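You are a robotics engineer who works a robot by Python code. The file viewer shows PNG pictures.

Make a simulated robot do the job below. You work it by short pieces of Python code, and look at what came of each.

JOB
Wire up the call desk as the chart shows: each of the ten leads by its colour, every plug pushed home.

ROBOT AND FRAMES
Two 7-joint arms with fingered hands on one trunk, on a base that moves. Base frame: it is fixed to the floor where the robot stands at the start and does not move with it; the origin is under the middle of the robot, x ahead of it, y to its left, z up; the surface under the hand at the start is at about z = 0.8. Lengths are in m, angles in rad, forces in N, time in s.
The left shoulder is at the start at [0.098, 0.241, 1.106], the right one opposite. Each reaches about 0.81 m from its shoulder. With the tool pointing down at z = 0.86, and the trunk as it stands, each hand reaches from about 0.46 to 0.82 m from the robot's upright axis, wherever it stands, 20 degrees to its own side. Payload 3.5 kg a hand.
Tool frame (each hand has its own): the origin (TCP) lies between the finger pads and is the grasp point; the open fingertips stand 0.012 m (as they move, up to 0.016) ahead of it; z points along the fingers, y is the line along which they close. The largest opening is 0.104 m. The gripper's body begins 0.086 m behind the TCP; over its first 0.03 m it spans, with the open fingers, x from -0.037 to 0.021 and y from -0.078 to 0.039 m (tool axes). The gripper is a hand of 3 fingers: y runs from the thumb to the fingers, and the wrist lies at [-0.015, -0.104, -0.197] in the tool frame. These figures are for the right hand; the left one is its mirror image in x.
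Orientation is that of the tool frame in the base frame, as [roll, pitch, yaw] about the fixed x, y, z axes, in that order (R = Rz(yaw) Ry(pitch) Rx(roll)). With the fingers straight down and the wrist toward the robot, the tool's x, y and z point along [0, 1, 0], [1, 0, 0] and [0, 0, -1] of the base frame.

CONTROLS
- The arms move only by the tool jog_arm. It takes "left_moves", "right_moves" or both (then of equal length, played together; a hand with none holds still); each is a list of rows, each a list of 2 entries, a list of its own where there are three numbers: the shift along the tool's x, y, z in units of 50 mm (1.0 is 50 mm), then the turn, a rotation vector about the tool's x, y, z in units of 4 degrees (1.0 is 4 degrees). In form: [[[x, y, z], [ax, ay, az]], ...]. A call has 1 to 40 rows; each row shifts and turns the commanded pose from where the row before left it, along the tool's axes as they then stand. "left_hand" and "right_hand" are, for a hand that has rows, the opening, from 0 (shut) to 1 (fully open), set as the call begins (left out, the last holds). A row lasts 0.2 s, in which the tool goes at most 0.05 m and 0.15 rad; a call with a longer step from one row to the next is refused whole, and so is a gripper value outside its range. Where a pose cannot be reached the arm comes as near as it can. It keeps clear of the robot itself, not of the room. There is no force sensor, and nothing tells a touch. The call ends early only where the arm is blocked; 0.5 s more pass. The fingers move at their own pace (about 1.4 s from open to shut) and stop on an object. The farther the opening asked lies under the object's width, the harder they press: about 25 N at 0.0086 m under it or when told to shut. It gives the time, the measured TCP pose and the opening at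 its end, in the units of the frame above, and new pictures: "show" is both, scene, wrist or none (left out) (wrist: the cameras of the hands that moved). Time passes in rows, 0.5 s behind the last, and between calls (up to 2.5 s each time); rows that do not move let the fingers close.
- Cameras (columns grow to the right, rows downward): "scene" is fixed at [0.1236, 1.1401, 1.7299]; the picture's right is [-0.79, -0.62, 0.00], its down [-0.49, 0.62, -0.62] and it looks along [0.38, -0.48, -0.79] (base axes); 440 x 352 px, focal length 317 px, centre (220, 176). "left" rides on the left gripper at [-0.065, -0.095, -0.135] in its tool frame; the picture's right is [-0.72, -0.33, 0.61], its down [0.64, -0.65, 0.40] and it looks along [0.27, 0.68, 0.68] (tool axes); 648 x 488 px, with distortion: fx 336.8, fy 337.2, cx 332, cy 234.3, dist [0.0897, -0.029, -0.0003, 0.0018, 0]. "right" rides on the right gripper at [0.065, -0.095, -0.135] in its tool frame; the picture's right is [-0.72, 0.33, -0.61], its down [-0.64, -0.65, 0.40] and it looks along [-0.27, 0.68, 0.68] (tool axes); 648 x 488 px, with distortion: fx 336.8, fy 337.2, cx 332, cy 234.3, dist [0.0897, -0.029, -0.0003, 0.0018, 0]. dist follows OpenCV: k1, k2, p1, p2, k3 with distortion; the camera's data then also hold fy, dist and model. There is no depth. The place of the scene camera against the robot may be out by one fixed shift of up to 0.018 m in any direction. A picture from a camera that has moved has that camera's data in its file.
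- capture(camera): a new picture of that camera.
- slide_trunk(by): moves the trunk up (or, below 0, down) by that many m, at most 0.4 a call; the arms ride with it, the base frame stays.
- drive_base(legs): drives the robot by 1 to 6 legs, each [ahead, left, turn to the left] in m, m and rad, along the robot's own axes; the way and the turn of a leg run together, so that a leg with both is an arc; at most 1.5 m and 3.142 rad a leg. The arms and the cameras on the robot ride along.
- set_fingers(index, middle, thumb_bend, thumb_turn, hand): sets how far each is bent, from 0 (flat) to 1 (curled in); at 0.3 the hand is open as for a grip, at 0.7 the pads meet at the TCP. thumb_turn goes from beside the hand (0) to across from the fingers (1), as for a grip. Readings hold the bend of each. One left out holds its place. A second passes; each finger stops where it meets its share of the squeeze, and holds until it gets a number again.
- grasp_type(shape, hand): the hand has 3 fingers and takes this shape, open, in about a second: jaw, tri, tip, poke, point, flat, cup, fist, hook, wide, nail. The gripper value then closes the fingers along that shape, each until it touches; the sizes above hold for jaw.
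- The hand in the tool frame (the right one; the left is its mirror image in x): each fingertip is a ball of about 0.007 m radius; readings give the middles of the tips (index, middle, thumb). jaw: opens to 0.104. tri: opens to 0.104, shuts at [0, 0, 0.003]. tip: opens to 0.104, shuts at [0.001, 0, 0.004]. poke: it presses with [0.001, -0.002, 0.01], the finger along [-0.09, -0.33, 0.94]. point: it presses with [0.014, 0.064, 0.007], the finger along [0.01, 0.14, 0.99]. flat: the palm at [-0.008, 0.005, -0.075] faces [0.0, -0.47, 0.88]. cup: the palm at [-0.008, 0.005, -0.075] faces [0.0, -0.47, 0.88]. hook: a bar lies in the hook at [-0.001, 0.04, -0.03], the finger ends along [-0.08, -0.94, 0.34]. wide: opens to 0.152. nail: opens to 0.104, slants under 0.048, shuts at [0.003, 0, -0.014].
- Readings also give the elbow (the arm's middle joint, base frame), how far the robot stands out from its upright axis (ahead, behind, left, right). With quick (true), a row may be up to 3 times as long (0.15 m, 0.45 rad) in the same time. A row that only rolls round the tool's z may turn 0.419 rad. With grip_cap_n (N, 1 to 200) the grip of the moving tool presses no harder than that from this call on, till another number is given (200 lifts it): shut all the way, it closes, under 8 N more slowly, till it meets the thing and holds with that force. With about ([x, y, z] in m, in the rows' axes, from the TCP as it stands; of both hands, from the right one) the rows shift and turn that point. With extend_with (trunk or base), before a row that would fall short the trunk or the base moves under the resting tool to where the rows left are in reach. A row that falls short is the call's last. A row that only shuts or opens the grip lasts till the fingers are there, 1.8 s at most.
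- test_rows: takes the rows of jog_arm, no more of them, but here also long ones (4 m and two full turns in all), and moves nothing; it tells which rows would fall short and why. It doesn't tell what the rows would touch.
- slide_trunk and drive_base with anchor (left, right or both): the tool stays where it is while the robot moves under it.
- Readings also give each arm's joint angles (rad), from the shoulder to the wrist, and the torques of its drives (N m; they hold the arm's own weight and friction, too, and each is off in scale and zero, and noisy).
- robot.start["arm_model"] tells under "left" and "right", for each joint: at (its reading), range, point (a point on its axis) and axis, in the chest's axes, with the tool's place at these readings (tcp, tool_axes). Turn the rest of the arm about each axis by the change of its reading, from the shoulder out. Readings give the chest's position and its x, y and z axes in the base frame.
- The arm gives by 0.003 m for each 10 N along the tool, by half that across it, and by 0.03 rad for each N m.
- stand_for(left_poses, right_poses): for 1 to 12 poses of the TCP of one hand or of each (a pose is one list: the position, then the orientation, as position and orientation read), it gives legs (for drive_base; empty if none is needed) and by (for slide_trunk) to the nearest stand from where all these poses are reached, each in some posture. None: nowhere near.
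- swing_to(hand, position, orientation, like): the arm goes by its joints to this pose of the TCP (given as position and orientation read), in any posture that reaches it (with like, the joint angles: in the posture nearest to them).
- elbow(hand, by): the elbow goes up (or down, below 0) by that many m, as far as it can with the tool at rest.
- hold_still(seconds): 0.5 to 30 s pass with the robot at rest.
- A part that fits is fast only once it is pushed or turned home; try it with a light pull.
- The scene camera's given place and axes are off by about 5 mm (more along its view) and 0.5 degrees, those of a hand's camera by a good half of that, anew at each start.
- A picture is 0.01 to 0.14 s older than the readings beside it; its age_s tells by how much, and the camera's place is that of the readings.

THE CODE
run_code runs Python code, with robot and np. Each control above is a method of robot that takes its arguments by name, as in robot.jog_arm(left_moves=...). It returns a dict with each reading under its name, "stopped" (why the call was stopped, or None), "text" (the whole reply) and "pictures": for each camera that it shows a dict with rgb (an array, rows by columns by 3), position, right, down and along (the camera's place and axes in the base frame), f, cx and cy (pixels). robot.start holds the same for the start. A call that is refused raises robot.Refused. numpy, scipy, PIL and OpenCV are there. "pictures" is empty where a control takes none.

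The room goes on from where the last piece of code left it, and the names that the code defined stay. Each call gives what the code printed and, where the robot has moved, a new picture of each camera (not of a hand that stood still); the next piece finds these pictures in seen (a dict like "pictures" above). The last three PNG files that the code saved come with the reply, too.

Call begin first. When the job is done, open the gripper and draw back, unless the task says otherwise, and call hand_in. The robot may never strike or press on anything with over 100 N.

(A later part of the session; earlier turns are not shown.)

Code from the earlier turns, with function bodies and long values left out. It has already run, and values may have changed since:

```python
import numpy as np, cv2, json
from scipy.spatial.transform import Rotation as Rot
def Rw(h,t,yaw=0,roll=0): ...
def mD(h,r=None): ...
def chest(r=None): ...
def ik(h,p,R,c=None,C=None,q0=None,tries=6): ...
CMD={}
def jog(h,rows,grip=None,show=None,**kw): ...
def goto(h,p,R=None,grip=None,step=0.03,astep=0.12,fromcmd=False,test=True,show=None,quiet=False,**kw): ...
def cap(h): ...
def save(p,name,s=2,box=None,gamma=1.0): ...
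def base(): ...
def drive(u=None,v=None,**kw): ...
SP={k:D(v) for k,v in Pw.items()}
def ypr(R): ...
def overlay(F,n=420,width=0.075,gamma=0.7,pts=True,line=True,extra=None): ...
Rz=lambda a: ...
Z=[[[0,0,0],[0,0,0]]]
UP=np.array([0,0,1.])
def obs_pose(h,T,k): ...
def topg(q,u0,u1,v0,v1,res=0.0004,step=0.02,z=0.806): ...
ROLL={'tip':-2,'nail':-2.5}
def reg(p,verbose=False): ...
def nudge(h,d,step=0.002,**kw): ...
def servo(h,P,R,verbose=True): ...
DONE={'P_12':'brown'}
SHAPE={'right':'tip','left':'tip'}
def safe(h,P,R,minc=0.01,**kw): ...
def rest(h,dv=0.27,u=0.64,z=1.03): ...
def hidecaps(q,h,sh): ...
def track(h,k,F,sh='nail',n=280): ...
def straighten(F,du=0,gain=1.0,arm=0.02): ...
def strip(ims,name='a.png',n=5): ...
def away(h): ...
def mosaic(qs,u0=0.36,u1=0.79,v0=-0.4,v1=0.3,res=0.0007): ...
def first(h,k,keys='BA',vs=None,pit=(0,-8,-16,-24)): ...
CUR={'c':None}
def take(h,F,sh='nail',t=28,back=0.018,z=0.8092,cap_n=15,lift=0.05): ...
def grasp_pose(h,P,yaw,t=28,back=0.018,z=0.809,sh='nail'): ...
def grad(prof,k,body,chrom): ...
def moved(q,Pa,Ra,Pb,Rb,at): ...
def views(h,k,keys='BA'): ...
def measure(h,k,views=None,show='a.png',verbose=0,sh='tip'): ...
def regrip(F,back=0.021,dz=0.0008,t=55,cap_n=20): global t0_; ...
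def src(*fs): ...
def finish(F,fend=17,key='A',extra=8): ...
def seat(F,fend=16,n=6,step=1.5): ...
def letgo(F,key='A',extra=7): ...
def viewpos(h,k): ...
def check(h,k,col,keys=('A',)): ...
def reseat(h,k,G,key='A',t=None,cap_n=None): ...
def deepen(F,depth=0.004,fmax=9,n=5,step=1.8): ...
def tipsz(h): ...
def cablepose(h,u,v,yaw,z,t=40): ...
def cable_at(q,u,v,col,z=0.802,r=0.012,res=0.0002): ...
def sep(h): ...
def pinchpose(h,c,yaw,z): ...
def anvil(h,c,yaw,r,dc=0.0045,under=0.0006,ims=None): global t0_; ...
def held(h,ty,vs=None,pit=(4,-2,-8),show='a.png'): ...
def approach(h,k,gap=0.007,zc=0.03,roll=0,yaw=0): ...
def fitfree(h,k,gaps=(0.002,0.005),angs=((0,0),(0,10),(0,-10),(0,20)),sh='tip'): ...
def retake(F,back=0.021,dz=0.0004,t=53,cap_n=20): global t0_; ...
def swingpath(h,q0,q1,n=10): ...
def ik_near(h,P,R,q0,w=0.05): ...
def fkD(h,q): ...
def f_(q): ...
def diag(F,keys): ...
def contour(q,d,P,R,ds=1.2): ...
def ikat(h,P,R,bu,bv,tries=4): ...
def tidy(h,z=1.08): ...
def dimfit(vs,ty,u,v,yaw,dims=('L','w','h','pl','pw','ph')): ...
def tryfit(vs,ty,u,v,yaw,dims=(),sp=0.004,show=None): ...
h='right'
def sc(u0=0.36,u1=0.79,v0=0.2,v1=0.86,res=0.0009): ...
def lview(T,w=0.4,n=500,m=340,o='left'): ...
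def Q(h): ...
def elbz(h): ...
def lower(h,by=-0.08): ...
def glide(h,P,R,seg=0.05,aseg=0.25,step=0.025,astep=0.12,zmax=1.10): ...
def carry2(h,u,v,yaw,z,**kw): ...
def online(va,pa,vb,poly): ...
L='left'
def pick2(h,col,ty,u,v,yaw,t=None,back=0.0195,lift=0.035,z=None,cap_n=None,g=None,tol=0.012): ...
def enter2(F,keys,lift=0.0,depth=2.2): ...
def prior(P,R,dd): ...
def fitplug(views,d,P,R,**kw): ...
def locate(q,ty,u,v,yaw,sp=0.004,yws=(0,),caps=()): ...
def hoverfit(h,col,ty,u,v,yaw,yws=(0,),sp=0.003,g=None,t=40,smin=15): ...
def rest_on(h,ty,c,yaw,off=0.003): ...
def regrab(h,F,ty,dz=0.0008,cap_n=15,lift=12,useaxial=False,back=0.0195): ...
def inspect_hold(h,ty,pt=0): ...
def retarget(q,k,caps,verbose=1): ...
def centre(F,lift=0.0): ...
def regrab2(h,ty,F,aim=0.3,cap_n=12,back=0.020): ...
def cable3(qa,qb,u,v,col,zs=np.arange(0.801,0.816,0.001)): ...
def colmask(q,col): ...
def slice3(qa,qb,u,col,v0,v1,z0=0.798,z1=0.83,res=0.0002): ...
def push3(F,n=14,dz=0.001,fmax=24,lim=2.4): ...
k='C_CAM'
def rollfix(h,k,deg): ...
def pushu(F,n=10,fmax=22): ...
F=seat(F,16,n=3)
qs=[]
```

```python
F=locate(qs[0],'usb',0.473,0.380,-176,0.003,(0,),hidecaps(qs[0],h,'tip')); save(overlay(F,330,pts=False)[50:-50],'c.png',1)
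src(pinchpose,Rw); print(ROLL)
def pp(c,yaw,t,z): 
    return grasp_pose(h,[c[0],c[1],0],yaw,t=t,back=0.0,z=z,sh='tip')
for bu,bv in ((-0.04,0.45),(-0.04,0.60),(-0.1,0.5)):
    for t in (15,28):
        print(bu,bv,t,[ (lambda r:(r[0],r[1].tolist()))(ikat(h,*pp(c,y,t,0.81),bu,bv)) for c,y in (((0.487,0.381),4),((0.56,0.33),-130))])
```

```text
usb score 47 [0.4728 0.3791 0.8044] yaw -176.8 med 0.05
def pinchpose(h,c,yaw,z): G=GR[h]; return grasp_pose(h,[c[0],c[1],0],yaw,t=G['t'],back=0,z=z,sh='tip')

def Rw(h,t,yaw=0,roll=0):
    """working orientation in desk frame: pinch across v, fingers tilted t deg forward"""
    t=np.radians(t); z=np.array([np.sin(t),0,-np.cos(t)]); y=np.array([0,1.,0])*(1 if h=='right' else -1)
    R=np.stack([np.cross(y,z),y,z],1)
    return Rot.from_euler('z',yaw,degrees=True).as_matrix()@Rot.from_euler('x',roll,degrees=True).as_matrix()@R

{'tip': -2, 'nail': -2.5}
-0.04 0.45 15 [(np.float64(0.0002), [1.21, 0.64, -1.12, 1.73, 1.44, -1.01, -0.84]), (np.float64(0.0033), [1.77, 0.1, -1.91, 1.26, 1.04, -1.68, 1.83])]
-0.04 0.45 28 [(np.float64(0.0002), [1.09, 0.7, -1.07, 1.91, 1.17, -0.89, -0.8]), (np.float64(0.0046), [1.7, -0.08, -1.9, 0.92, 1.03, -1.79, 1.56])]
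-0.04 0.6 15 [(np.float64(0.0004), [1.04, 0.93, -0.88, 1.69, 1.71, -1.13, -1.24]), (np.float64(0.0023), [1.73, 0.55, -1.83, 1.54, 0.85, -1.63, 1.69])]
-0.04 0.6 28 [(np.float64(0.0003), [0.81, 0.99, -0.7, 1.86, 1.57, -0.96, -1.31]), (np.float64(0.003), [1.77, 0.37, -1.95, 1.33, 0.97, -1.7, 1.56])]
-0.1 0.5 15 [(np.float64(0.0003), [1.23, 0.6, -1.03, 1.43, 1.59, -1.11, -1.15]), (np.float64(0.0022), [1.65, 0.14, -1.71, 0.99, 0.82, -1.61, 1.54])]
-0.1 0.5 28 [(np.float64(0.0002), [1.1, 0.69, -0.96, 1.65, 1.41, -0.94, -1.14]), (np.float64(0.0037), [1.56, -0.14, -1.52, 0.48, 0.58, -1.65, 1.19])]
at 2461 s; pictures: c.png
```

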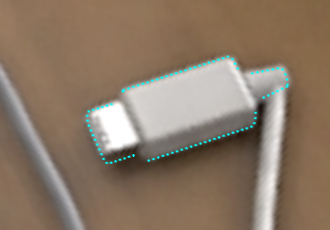

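```python
drive(-0.04,0.58); rest(L,u=0.55,dv=0.30)
glide(h,*pp((0.483,0.38),3,15,0.88)); jog(h,Z,25/104); q=reg(cap(h))
F=locate(q,'usb',0.4728,0.3791,-176.8,0.002,(0,),hidecaps(q,h,'tip')); save(overlay(F,330,pts=False)[50:-50],'c.png',1)
assert F['score']>15
c=F['P']-Rz(F['yaw'])[:,0]*0.011
take(h,dict(P=c,yaw=F['yaw']+180,d=F['d']),sh='tip',t=15,back=0.0,z=0.8060,cap_n=15,lift=0.025); print(Q(h))
```

```text
base [-0.0416  0.5798 -0.0037]
usb score 70 [0.4742 0.3792 0.8044] yaw -176.7 med 0.11
tips z [0.8092 0.8134]
sep closed 25.9 lifted 9.9 [ 2.   2.7  2.3 -0.5 -6.9  2. ]
[ 1.155  0.946 -0.997  1.749  1.721 -1.08  -1.14 ]
at 2474 s; pictures: scene, right, left, c.png
```

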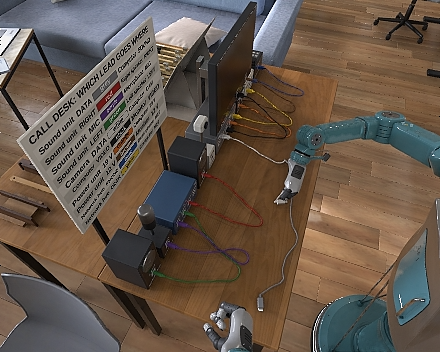

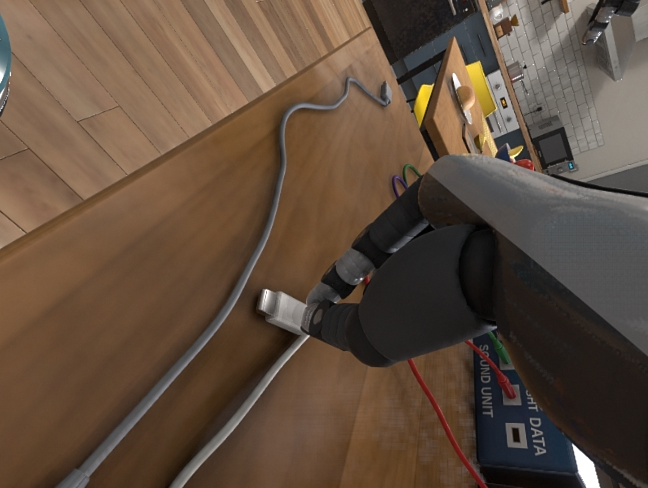

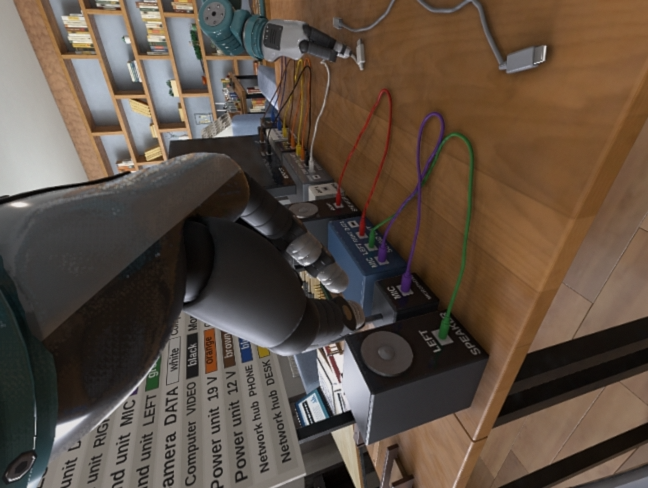

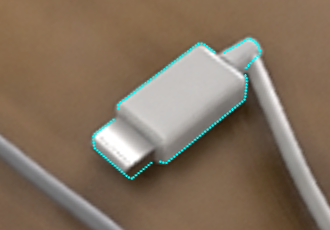

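```python
nudge(h,[0,0,40],step=0.02); jog(h,Z,25/104)
for bu,bv in ((-0.06,0.58),(-0.10,0.58),(-0.10,0.68),(-0.14,0.62)):
    print(bu,bv,[ (lambda r:(r[0],r[1].tolist()))(ikat(h,*pp(c_,y,48,0.81),bu,bv)) for c_,y in (((0.487,0.381),4),((0.52,0.30),-105))])
q=reg(cap(h)); F=locate(q,'usb',0.4742,0.3792,-176.8,0.003,(0,),hidecaps(q,h,'tip')); save(overlay(F,330,pts=False)[50:-50],'c.png',1)
```

```text
-0.06 0.58 [(np.float64(0.0003), [0.68, 1.02, -0.74, 1.97, 1.37, -0.57, -1.4]), (np.float64(0.0025), [0.71, -0.04, -0.37, 1.56, -0.88, -1.66, 0.06])]
-0.1 0.58 [(np.float64(0.0002), [0.71, 0.86, -0.63, 1.81, 1.4, -0.71, -1.53]), (np.float64(0.0023), [0.89, 0.06, -0.53, 1.35, -0.67, -1.69, 0.23])]
-0.1 0.68 [(np.float64(0.0006), [0.51, 0.8, -0.18, 1.65, 1.59, -1.01, -1.9]), (np.float64(0.0012), [0.79, 0.12, -0.22, 1.44, -0.72, -1.48, 0.02])]
-0.14 0.62 [(np.float64(0.0001), [0.91, 0.91, -0.81, 1.58, -1.42, 0.67, 1.35]), (np.float64(0.0015), [0.99, 0.08, -0.46, 1.15, -0.64, -1.54, 0.23])]
usb score 60 [0.4749 0.3764 0.8044] yaw -157.3 med 0.14
at 2477 s; pictures: scene, right, c.png
```

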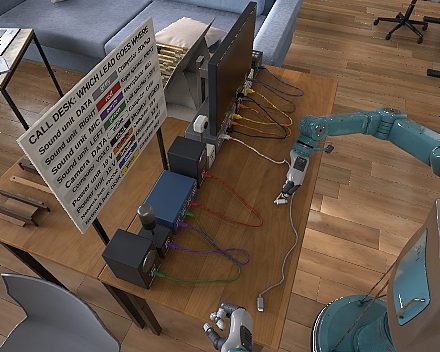

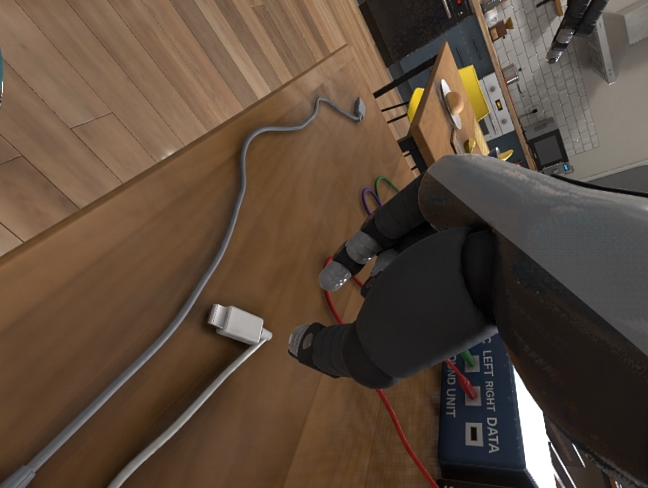

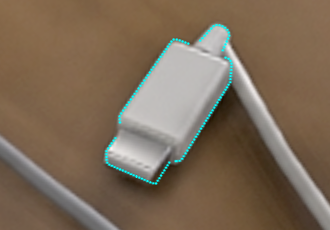

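```python
glide(h,*pp((0.50,0.42),10,30,0.93))
drive(-0.10,0.44); rest(L,u=0.50,dv=0.32)
glide(h,*pp((0.484,0.38),22,40,0.874)); jog(h,Z,22/104); q=reg(cap(h)); print(Q(h))
F=locate(q,'usb',0.4749,0.3764,-157.3,0.002,(0,),hidecaps(q,h,'tip')); save(overlay(F,330,pts=False)[50:-50],'c.png',1)
assert F['score']>15
c=F['P']-Rz(F['yaw'])[:,0]*0.0085
take(h,dict(P=c,yaw=F['yaw']+180,d=F['d']),sh='tip',t=50,back=0.0,z=0.8057,cap_n=15,lift=0.025); print(Q(h))
```

```text
base [-0.1009  0.4381 -0.0017]
[ 1.218  0.628 -1.     1.665  1.587 -0.942 -1.456]
usb score 47 [0.4767 0.3782 0.8044] yaw -157.2 med 0.13
tips z [0.8084 0.8106]
sep closed 24.8 lifted 25.3 [  1.6  10.3   4.5  -2.9 -14.6   4.3]
[ 1.052  0.654 -0.998  1.688  1.552 -0.728 -1.674]
at 2490 s; pictures: scene, right, left, c.png
```

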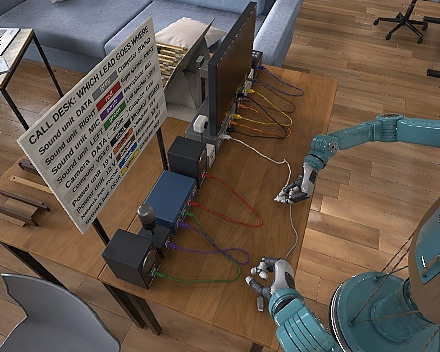

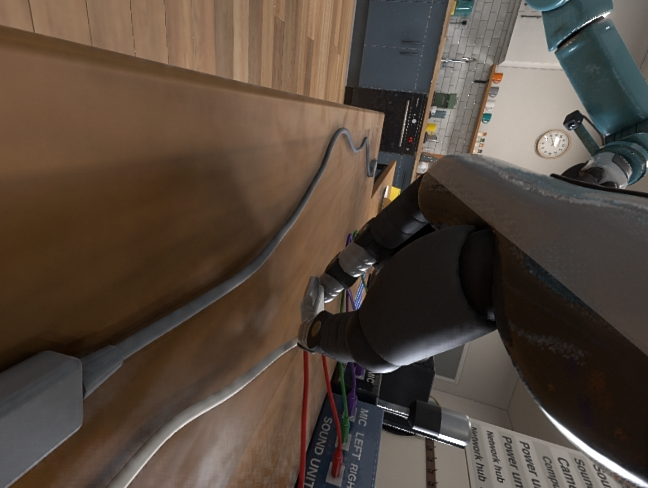

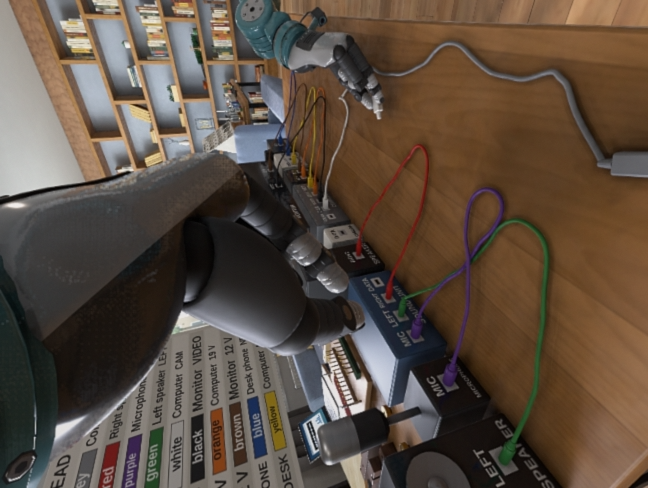

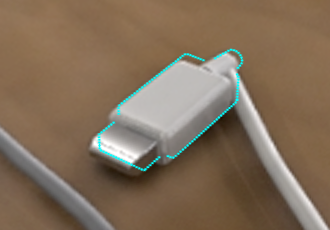

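```python
glide(h,*pp((0.515,0.37),-20,50,0.825)); print(sep(h),Q(h))
rest(L,u=0.50,dv=0.36)
drive(-0.08,0.66,anchor='right'); print(sep(h),Q(h))
glide(h,*pp((0.535,0.345),-65,50,0.825)); glide(h,*pp((0.545,0.33),-108,48,0.822)); print(sep(h),Q(h))
save(lview([0.53,0.33,0.82],0.35,700,450),'a.png',1)
```

```text
24.617676575989048 [ 0.822  0.389 -0.836  1.861  0.227 -0.991 -0.51 ]
base [-0.0773  0.6607  0.0083]
25.960161786861036 [ 0.663  1.096 -0.691  1.96   0.785 -0.522 -0.7  ]
25.265391348641327 [ 0.913  0.194 -0.517  1.384 -0.574 -1.702  0.227]
at 2506 s; pictures: scene, right, left, a.png
```

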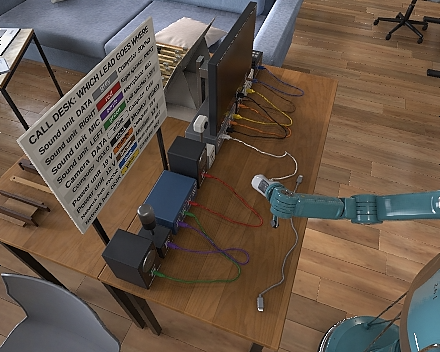

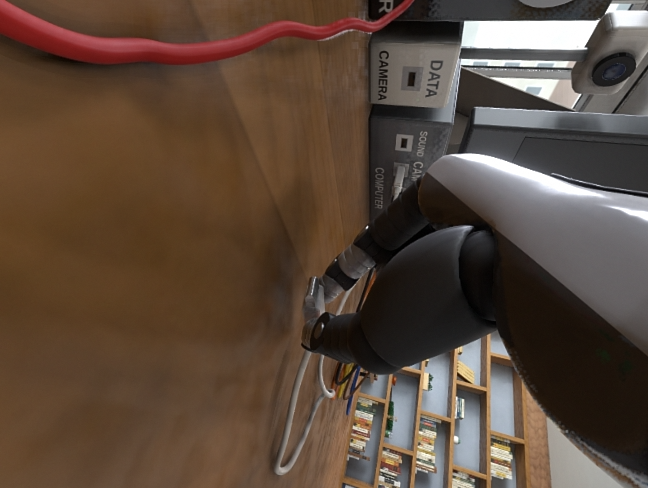

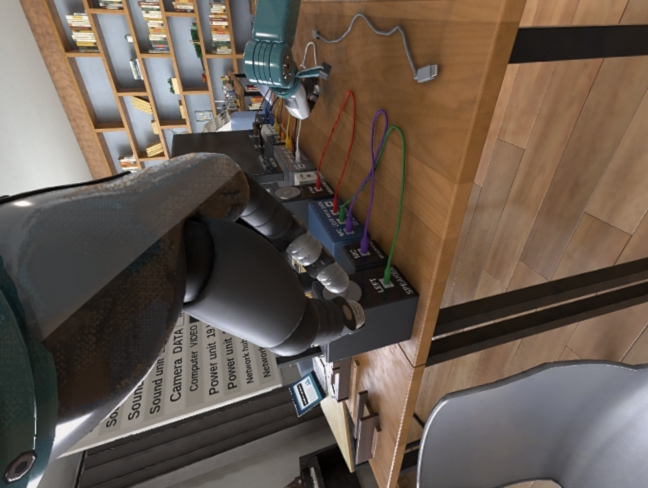

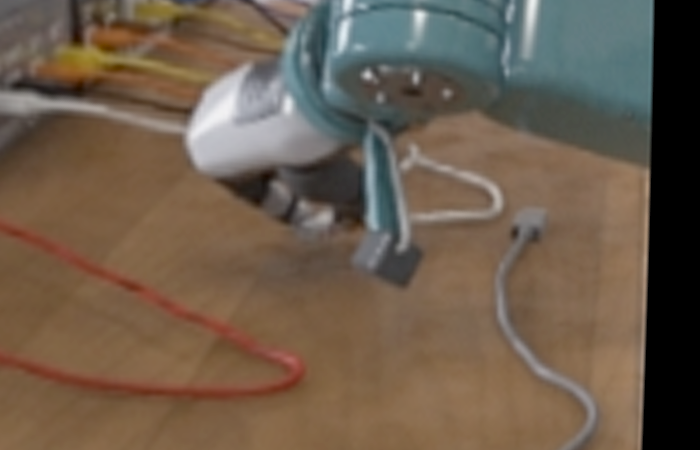

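```python
P,R=pp((0.545,0.33),-108,48,0.808); safe(h,P+UP*0.004,R,step=0.006); servo(h,P,R,False); print(tipsz(h))
jog(h,Z,25/104); nudge(h,[0,0,15],step=0.005); nudge(h,[0,0,60],step=0.02)
glide(h,*pp((0.54,0.36),-50,35,0.93)); q=reg(cap(h))
F=locate(q,'usb',0.547,0.338,72,0.004,(0,-15,15),hidecaps(q,h,'tip')); save(overlay(F,330,pts=False)[50:-50],'c.png',1)
save(topg(q,0.42,0.66,0.15,0.45,0.0004,0.02),'a.png',1)
g,Rg=grasp_pose(h,F['P'],F['yaw'],t=52,back=0.0185,z=0.806,sh='tip')
for bu,bv in ((-0.04,0.25),(-0.04,0.35),(0.02,0.25),(0.02,0.35),(0.02,0.15)): print(bu,bv,ikat(h,g,Rg,bu,bv))
```

```text
[[0.5555 0.3273 0.8076]
 [0.5305 0.3308 0.8111]]
usb score 89 [0.5546 0.3421 0.8044] yaw 47.3 med 0.17
-0.04 0.25 (np.float64(0.0002), array([ 1.28,  0.28, -1.27,  1.16, -1.07,  0.87,  0.82]), np.float64(0.0))
-0.04 0.35 (np.float64(0.0001), array([ 1.24,  0.52, -1.21,  1.27, -0.99,  0.99,  0.72]), np.float64(0.0))
0.02 0.25 (np.float64(0.0002), array([ 1.19,  0.41, -1.26,  1.51, -1.27,  0.77,  1.06]), np.float64(0.0))
0.02 0.35 (np.float64(0.0001), array([ 1.12,  0.66, -1.17,  1.6 , -1.13,  0.88,  0.89]), np.float64(0.0))
0.02 0.15 (np.float64(0.0005), array([ 1.28,  0.13, -1.39,  1.28, -1.28,  0.66,  1.11]), np.float64(0.0))
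at 2517 s; pictures: scene, right, c.png, a.png
```

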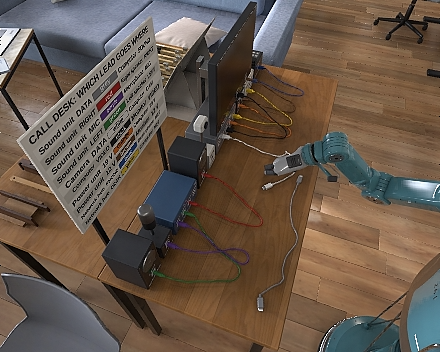

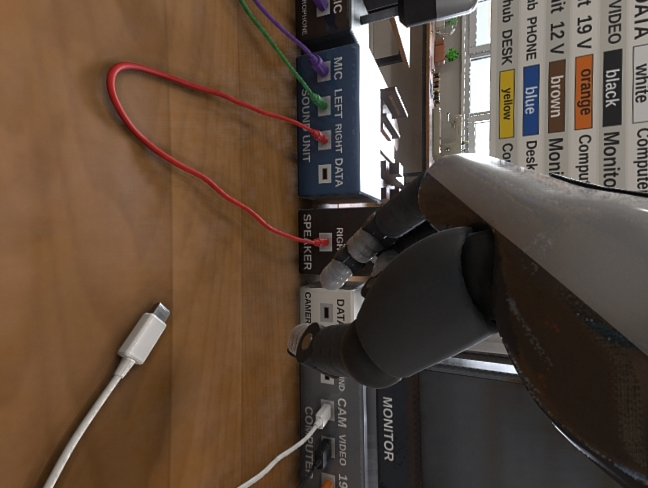

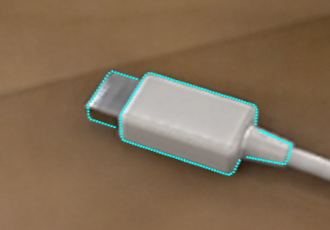

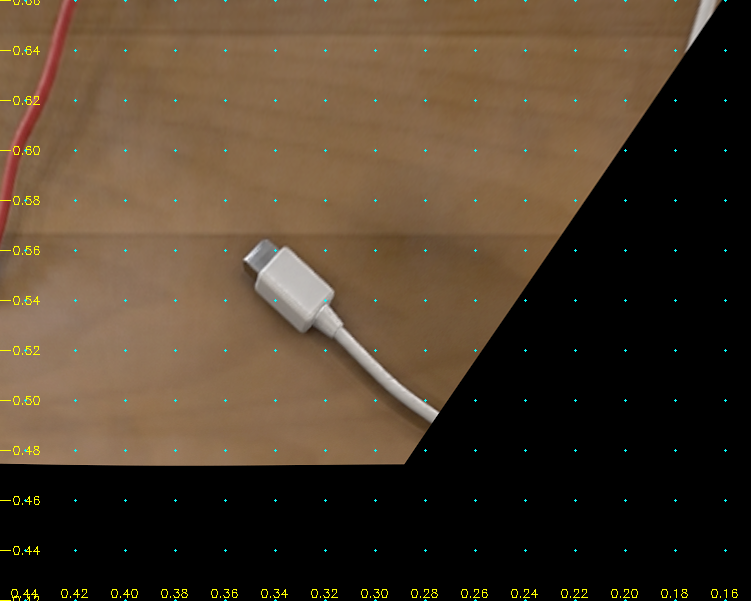

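```python
glide(h,*pp((0.56,0.55),-10,35,0.96))
drive(0.02,0.29); rest(L,u=0.58,dv=0.32)
glide(h,*pp((0.56,0.30),20,38,0.92))
F,q=hoverfit(h,'white','usb',0.5546,0.3421,47.3); print(Q(h))
take(h,F,sh='tip',t=52,back=0.0195,z=0.8055,cap_n=15,lift=0.03); print(Q(h))
```

```text
base [ 0.0182  0.2935 -0.0027]
usb score 56 [0.5553 0.3429 0.8044] yaw 47.5 med 0.23
[ 1.033  0.216 -0.663  1.567  1.45  -1.445 -1.728]
tips z [0.8074 0.813 ]
sep closed 26.5 lifted 25.7 [  1.6  10.3   3.7   1.4 -15.4   3.1]
[ 0.852  0.257 -0.618  1.602  1.459 -1.286 -2.009]
at 2537 s; pictures: scene, right, left, c.png
```

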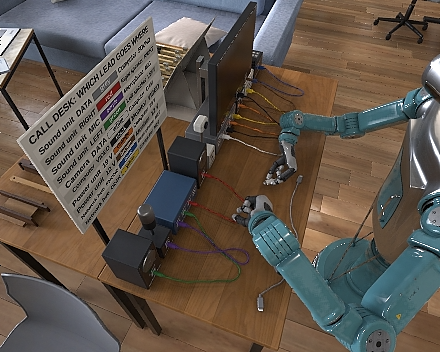

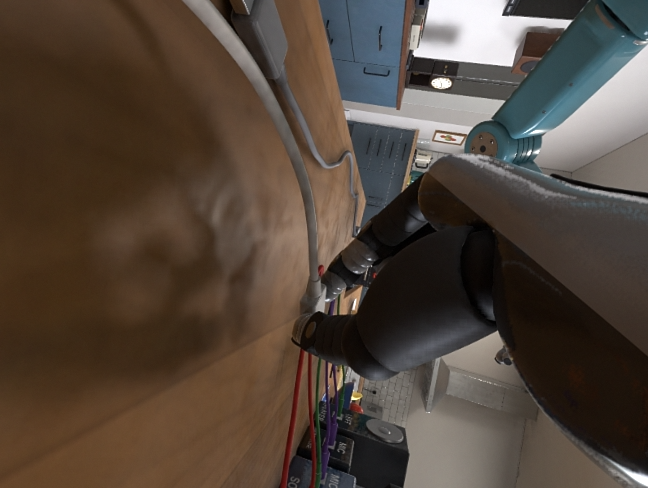

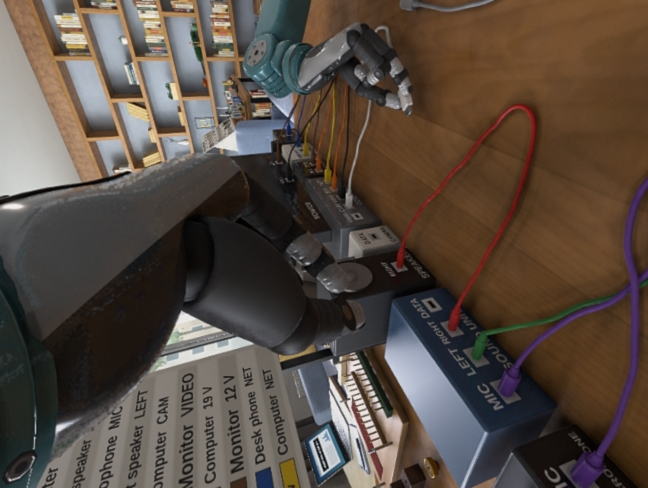

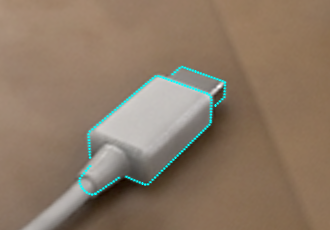

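```python
k='CAMERA'
carry2(h,0.68,0.305,0,0.83)
drive(0.085,0.33,anchor='right')
glide(L,*obs_pose(L,np.array([0.70,0.32,0.835]),'A'))
F=inspect_hold(h,'usb',0); print(F['pinch'],ypr(F['R']),tipsz(h))
```

```text
sep 25.8 [ 0.846  0.18  -0.695  1.599  0.62  -0.862 -1.148] elbow z 0.8749
base [0.0836 0.325  0.0023]
tip [0.6867 0.3043 0.8271] ypr [ 0.7 -0.2 -1.6] sd [0.26 0.27 0.16 0.31 0.23 0.42] pinch in plug [-18.2  -2.    3.2] med 0.12
sep 25.8 {'sh': 'tip', 't': 51.8, 'back': np.float64(0.018249674653068666), 'drop': np.float64(0.003170455388209525)}
[-18.2497  -1.9884   3.1705] [ 0.7 -0.2 -1.6] [[0.6588 0.315  0.8297]
 [0.6605 0.2893 0.8309]]
at 2548 s; pictures: scene, right, left, b.png
```

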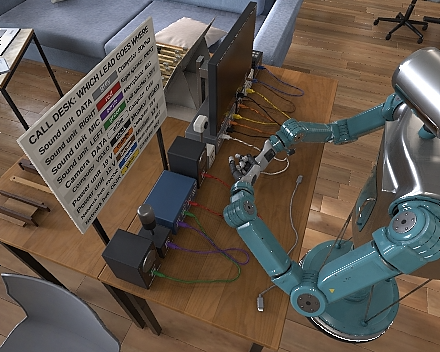

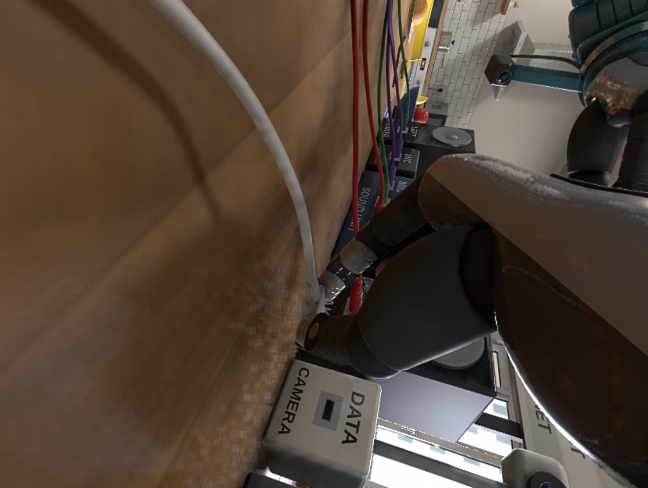

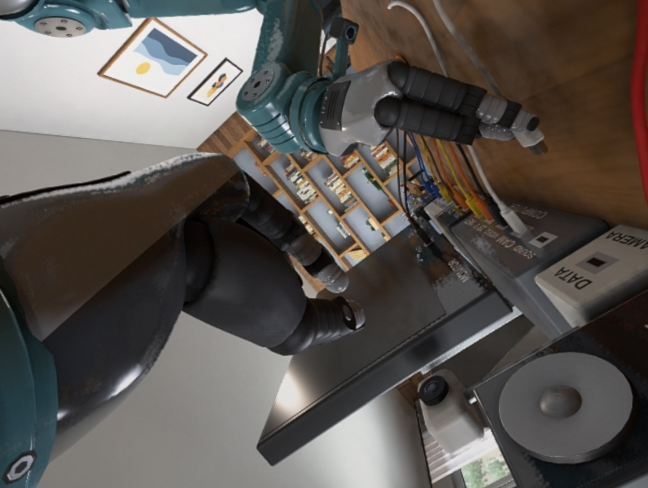

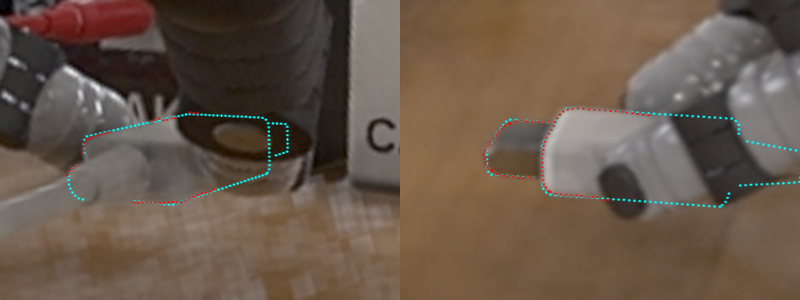

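```python
P=mD(L)[0]; glide(L,P+[0,0.03,0.03],mD(L)[1])
jog(h,Z,0.0,grip_cap_n=20)
approach(h,k,zc=0.0,gap=0.008,yaw=0); F=first(h,k,['B','A'],pit=(4,-2,-8))
F=enter2(F,['B','A'],depth=3.0); print(F['gap'],F['f'],F['pinch']); save(F['im'],'a.png',2)
```

```text
hand shift between views [ 0.05 -0.17  0.09]
scores [(77, -1), (76, -2), (77, -2)]
tip [0.7655 0.3006 0.8414] ypr [ 1.9 -1.1 -3.1] sd [0.06 0.13 0.06 0.3  0.2  0.3 ] pinch in plug [-16.7  -0.8   3.4] med 0.13
==> tip - socket (mm) [-8.82  0.04  1.63] n [7, 4, 3]
hand shift between views [ 0.03 -0.38  0.01]
tip [0.7692 0.2997 0.8383] ypr [-1.8  0.7  3.3] sd [0.08 0.14 0.07 0.31 0.19 0.38] pinch in plug [-17.4  -0.8   3.8] med 0.17
==> tip - socket (mm) [-5.17 -0.81 -1.44] n [7, 5, 5]
hand shift between views [ 0.05 -0.03 -0.01]
tip [0.7702 0.3016 0.8407] ypr [ 2.5 -1.5 -0.8] sd [0.06 0.13 0.06 0.25 0.18 0.33] pinch in plug [-17.6  -0.3   3.7] med 0.11
==> tip - socket (mm) [-4.21  1.05  0.94] n [7, 5, 4]
hand shift between views [ 0.14 -0.07  0.04]
tip [0.7692 0.3004 0.8397] ypr [-0.7 -0.  -1.4] sd [0.07 0.09 0.07 0.26 0.19 0.28] pinch in plug [-17.1  -0.4   3.5] med 0.12
==> tip - socket (mm) [-5.19 -0.13 -0.08] n [8, 5, 4]
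  bias spread [ 0.5  0.1 -0.  -0.1 -0.2  0.1 -0.2 -0.1] plate shift [0. 0. 0.] [8, 8, 8, 8]
 gap 7.3 ang [2.7 0.5] F [ 0.4 -0.9  0.7] give 1.2 pinch [-17.2   0.2   2.9] sep 25.6 x [ 2.  -2.2] med 0.15
in
0.007272297317184262 [ 0.4 -0.9  0.7] [-17.2208   0.2124   2.8839]
at 2572 s; pictures: scene, right, left, b.png, a.png
```

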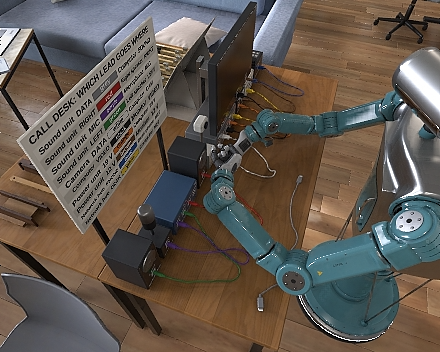

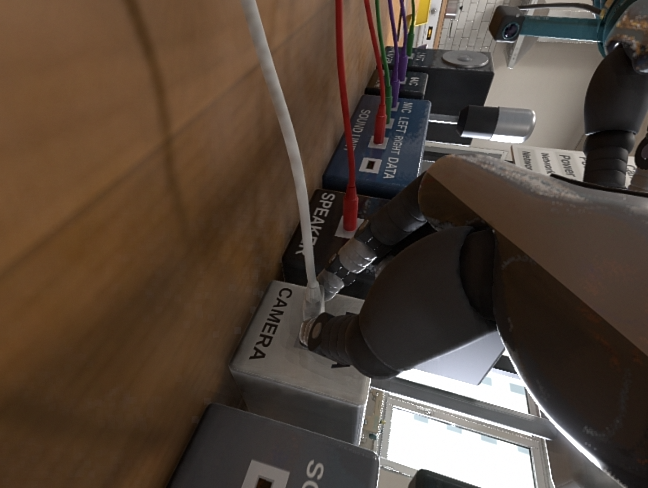

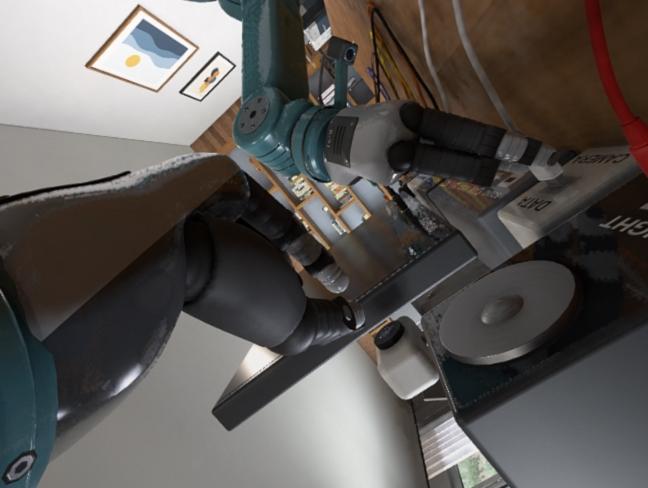

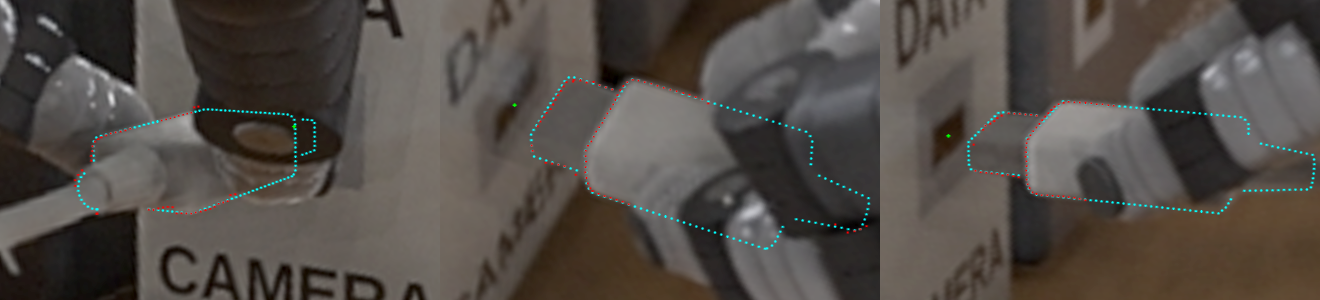

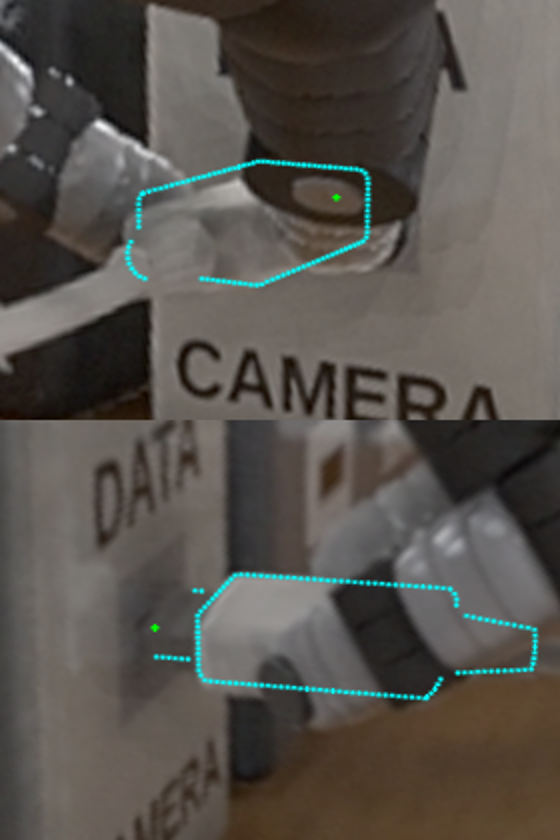

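```python
ims=[]
for i in range(4):
    straighten(F,1.5,0.25); F=track(h,k,F,'tip'); ims.append(F['im'])
    if F['pinch'][2]>4.8 or F['f'][0]>12 or abs(F['ang']).max()>6: break
save(np.hstack(ims),'a.png',1)
```

```text
gap 7.3 ang [-1.6  1.8] F [3.7 0.6 0.1] give 2.3 pinch [-16.4  -1.3   3.3] sep 24.6 x [ 1.  -2.2] med 0.27
 gap 6.7 ang [-1.9 -1.4] F [ 4.4 -0.4  0. ] give 3.1 pinch [-16.8  -1.3   3. ] sep 24.2 x [ 1.  -0.4] med 0.17
 gap 5.7 ang [-2.4 -1.4] F [ 6.  -0.6  0. ] give 3.3 pinch [-16.5  -1.3   3.3] sep 24.2 x [ 1.  -0.4] med 0.12
 gap 5.5 ang [-2.4 -0.2] F [ 6.4 -1.1 -0.2] give 4.4 pinch [-16.4  -1.4   3.3] sep 24.2 x [ 1.  -0.4] med 0.11
at 2575 s; pictures: scene, a.png
```

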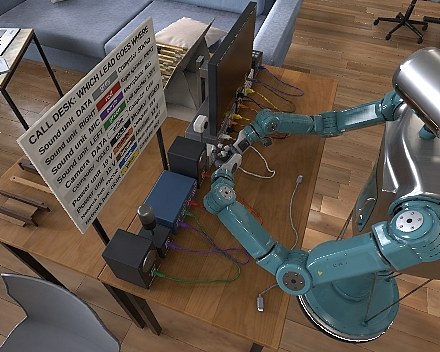

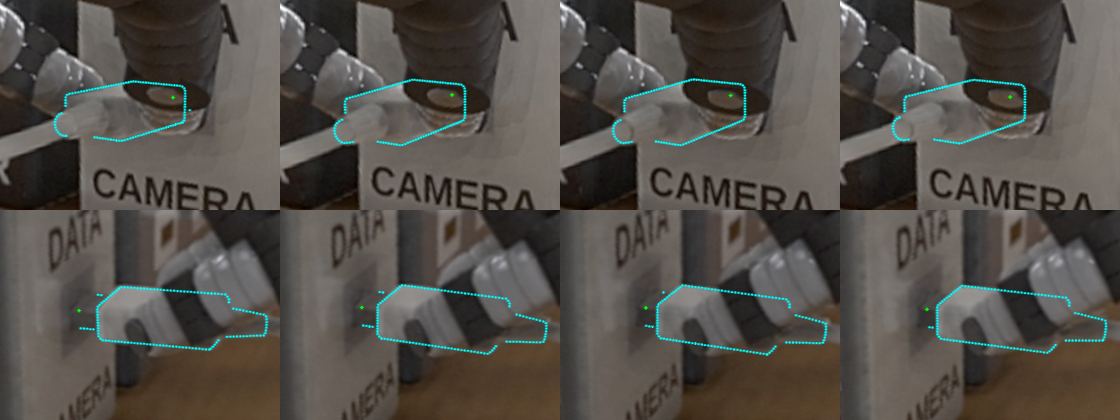

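```python
F=pushu(F); print(F['gap'],F['f'],F['pinch'],F['ang'])
```

```text
gap 4.9 ang [-3.   0.2] F [ 9.3 -1.3 -0.4] give 5.0 pinch [-16.2  -1.4   3.2] sep 24.1 x [1.  0.2] med 0.13
 gap 4.4 ang [-3.3  1.6] F [10.1 -2.  -0.6] give 5.7 pinch [-15.9  -0.6   2.8] sep 24.2 x [1.2 0.3] med 0.13
 gap 1.2 ang [-2.7  1.2] F [ 8.9 -1.6 -0.4] give 4.8 pinch [-16.3  -1.1   3.9] sep 24.5 x [ 1.2 -1.5] med 0.12
 gap 0.3 ang [-1.8  1.3] F [ 8.9 -2.5 -0.4] give 5.1 pinch [-16.   -0.9   3.7] sep 24.5 x [ 1.2 -1.5] med 0.14
 gap 0.1 ang [-1.   1.2] F [11.2 -2.4 -0.2] give 6.1 pinch [-15.7  -0.8   2.9] sep 24.4 x [ 1.2 -0.8] med 0.12
0.0001439053641610899 [11.2 -2.4 -0.2] [-15.6647  -0.779    2.8558] [-1.   1.2]
at 2578 s; pictures: scene, right, a.png
```

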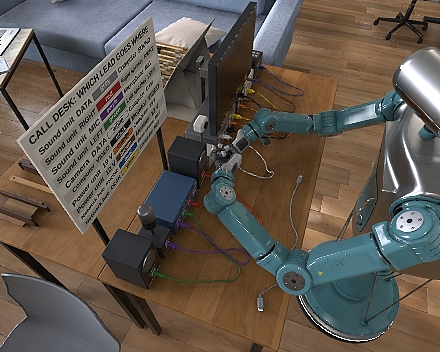

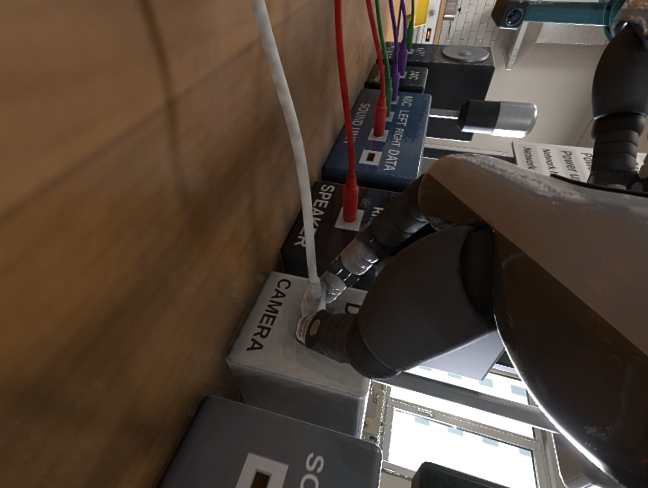

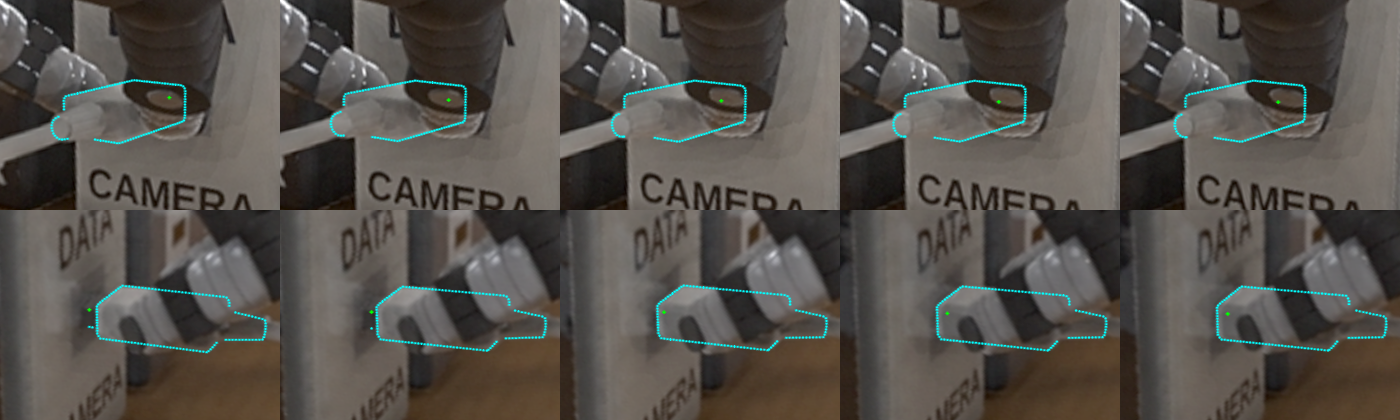

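```python
F=seat(F,15,n=2); G=letgo(F,'A'); DONE['CAMERA']='white'; away(h)
rest(L); drive(-0.05,0.62); rest(L,u=0.52,dv=0.32); tidy(h,1.03)
qs=[]
for u_,v_ in ((0.50,0.58),(0.50,0.38),(0.50,0.15)):
    glide(h,[u_,v_,1.0],Rw(h,12,-10)); qs.append(reg(cap(h)))
save(mosaic(qs,0.36,0.79,0.10,0.84,0.0006),'a.png',1)
```

```text
gap 0.1 ang [-0.7  1.1] F [13.1 -2.9  0.2] give 7.0 pinch [-15.2  -0.7   2.9] sep 24.4 x [ 1.2 -0.8] med 0.14
 gap 0.0 ang [-0.4  0.7] F [15.5 -1.9 -1. ] give 7.8 pinch [-14.6  -0.7   3. ] sep 24.4 x [ 1.2 -0.8] med 0.12
 gap 0.1 ang [-0.4  0.3] F [ 9.1 -3.8  0.7] give 5.3 pinch [-14.8  -0.8   2.9] sep 24.4 x [ 1.2 -0.8] med 0.14
    CAMERA gap -0.0 yaw,pitch [-0.2  0. ] med 0.18
base [-0.0488  0.6252  0.0023]
right q [1.449, 0.583, -1.201, 1.895, 0.993, -0.977, -0.504] elbow [0.3026 0.2397 1.0275]
at 2605 s; pictures: scene, right, left, b.png, a.png
```

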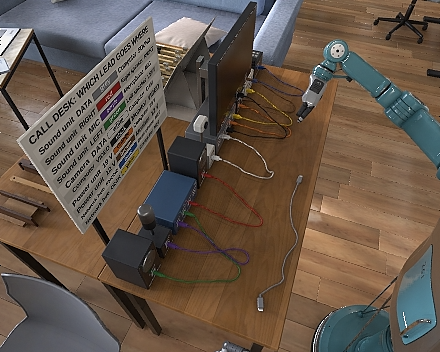

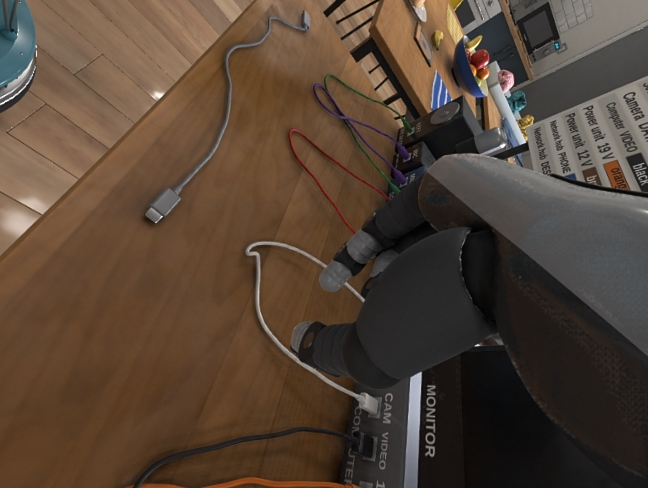

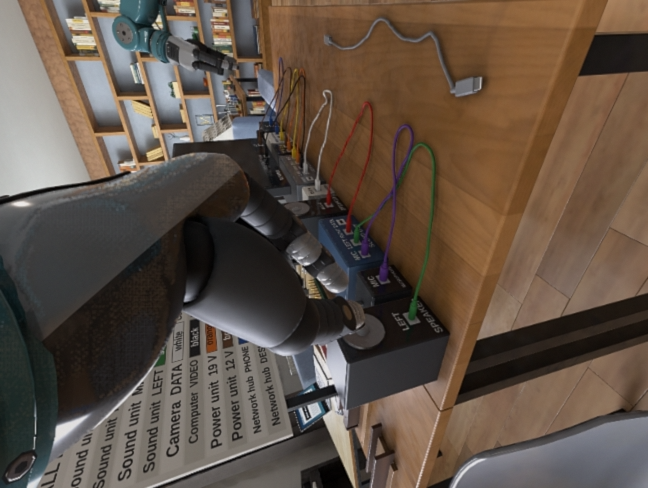

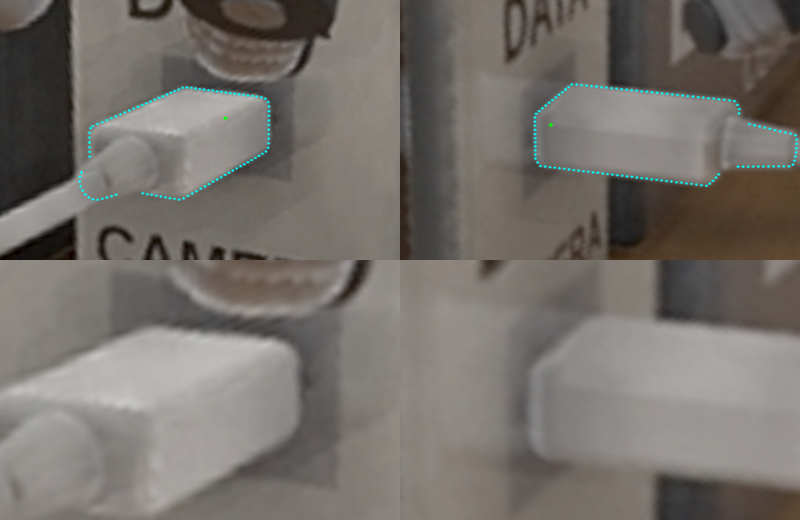

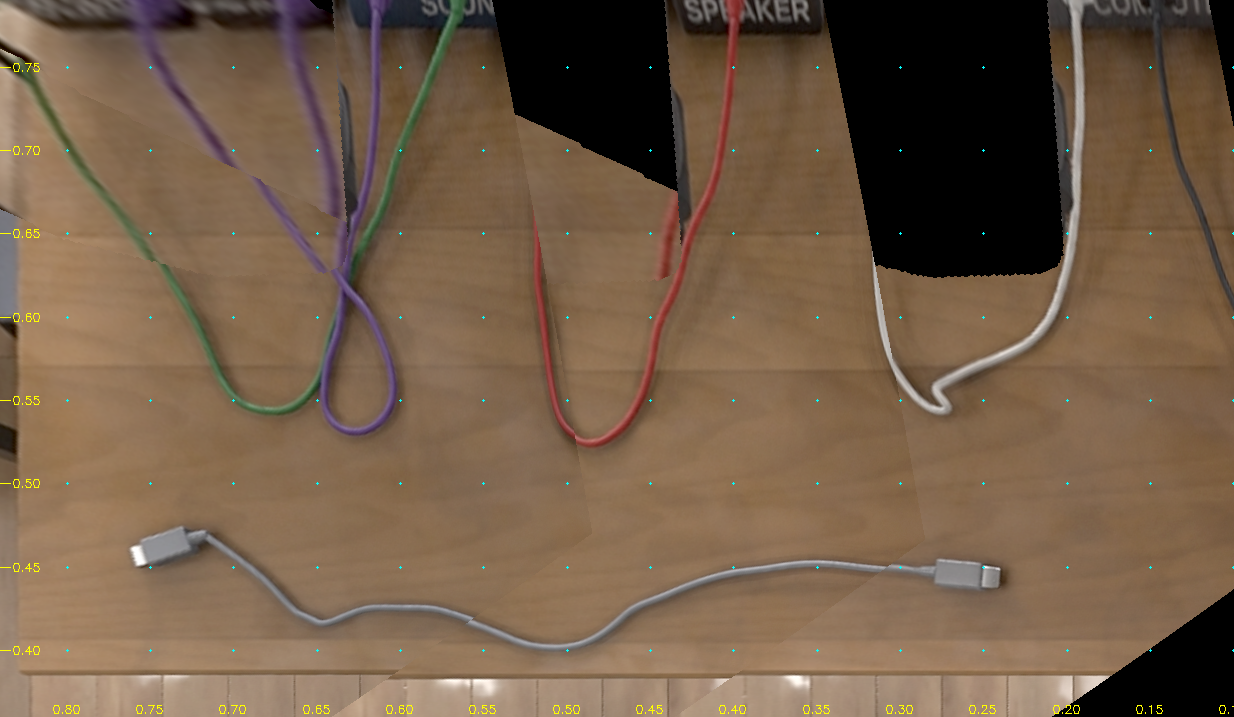

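```python
CUR['c']='grey'
F=locate(qs[0],'usb',0.458,0.752,107,0.003,(0,),hidecaps(qs[0],h,'tip')); save(overlay(F,330,pts=False)[50:-50],'c.png',1)
def ikq(h,P,R,bu,bv,q0):
    c,C=chest(); b=base(); o=ik(h,np.array(P),R,c+[bu-b[0],bv-b[1],0],C,q0=np.array(q0),tries=1); return round(o[0],4),o[1].round(2).tolist(),round(o[2]*1000,1)
g,Rg=grasp_pose(h,F['P'],F['yaw'],t=52,back=0.0195,z=0.806,sh='tip')
for bu,bv in ((-0.04,0.65),(-0.04,0.75),(-0.04,0.85),(0.02,0.70),(0.02,0.80),(0.06,0.8)): print(bu,bv,ikq(h,g,Rg,bu,bv,[0.85,0.25,-0.6,1.6,1.8,-1.5,-2.2]))
g,Rg=grasp_pose(L,F['P'],F['yaw'],t=52,back=0.0195,z=0.806,sh='tip')
for bu,bv in ((-0.06,0.33),(-0.06,0.25),(-0.1,0.3)): print('L',bu,bv,ikat(L,g,Rg,bu,bv))
```

```text
usb score 32 [0.4577 0.751  0.8044] yaw 108.9 med 0.14
-0.04 0.65 (np.float64(1.0587), [1.33, -0.2, -0.79, 0.49, 1.58, -2.0, -3.0], np.float64(40.4))
-0.04 0.75 (np.float64(0.6232), [1.34, 0.09, -1.08, 0.72, 1.91, -2.01, -3.0], np.float64(29.4))
-0.04 0.85 (np.float64(1.0409), [1.34, 0.37, -1.18, 0.95, 2.05, -2.01, -3.0], np.float64(36.6))
0.02 0.7 (np.float64(0.0101), [1.35, 0.02, -1.27, 0.74, 2.07, -1.9, -3.0], np.float64(0.1))
0.02 0.8 (np.float64(0.0105), [1.29, 0.3, -1.19, 0.98, 2.06, -1.98, -3.0], np.float64(0.1))
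0.06 0.8 (np.float64(0.0081), [1.26, 0.43, -1.27, 1.27, 2.15, -1.84, -2.9], np.float64(0.1))
L -0.06 0.33 (np.float64(0.0015), array([ 0.49,  0.07, -0.09,  1.8 , -0.88, -1.51, -0.12]), np.float64(0.0))
L -0.06 0.25 (np.float64(0.0008), array([ 0.49,  0.18,  0.07,  1.78, -0.73, -1.39, -0.19]), np.float64(0.0))
L -0.1 0.3 (np.float64(0.0011), array([ 0.61,  0.13, -0.06,  1.62, -0.81, -1.44, -0.09]), np.float64(0.0))
at 2605 s; pictures: c.png
```

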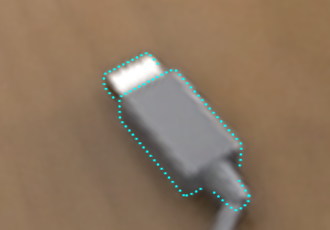

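```python
glide(h,[0.52,0.33,1.03],Rw(h,45,10))
drive(-0.07,0.29); rest(h,u=0.52,dv=0.30); print(SHAPE, Q(L))
glide(L,[0.48,0.62,0.98],Rw(L,35,65)); print(Q(L))
F,q=hoverfit(L,'grey','usb',0.4577,0.751,108.9); print(Q(L))
```

```text
base [-0.0718  0.2797 -0.0017]
{'right': 'tip', 'left': 'tip'} [ 1.073  1.031 -0.288  1.693  1.785 -1.396 -1.557]
[ 1.093  0.937 -0.543  2.171  0.665 -1.695  0.061]
usb score 36 [0.458  0.7479 0.8044] yaw 107.7 med 0.15
[ 0.895  0.899 -0.661  1.934  0.127 -1.848  0.511]
at 2622 s; pictures: scene, right, left, c.png
```

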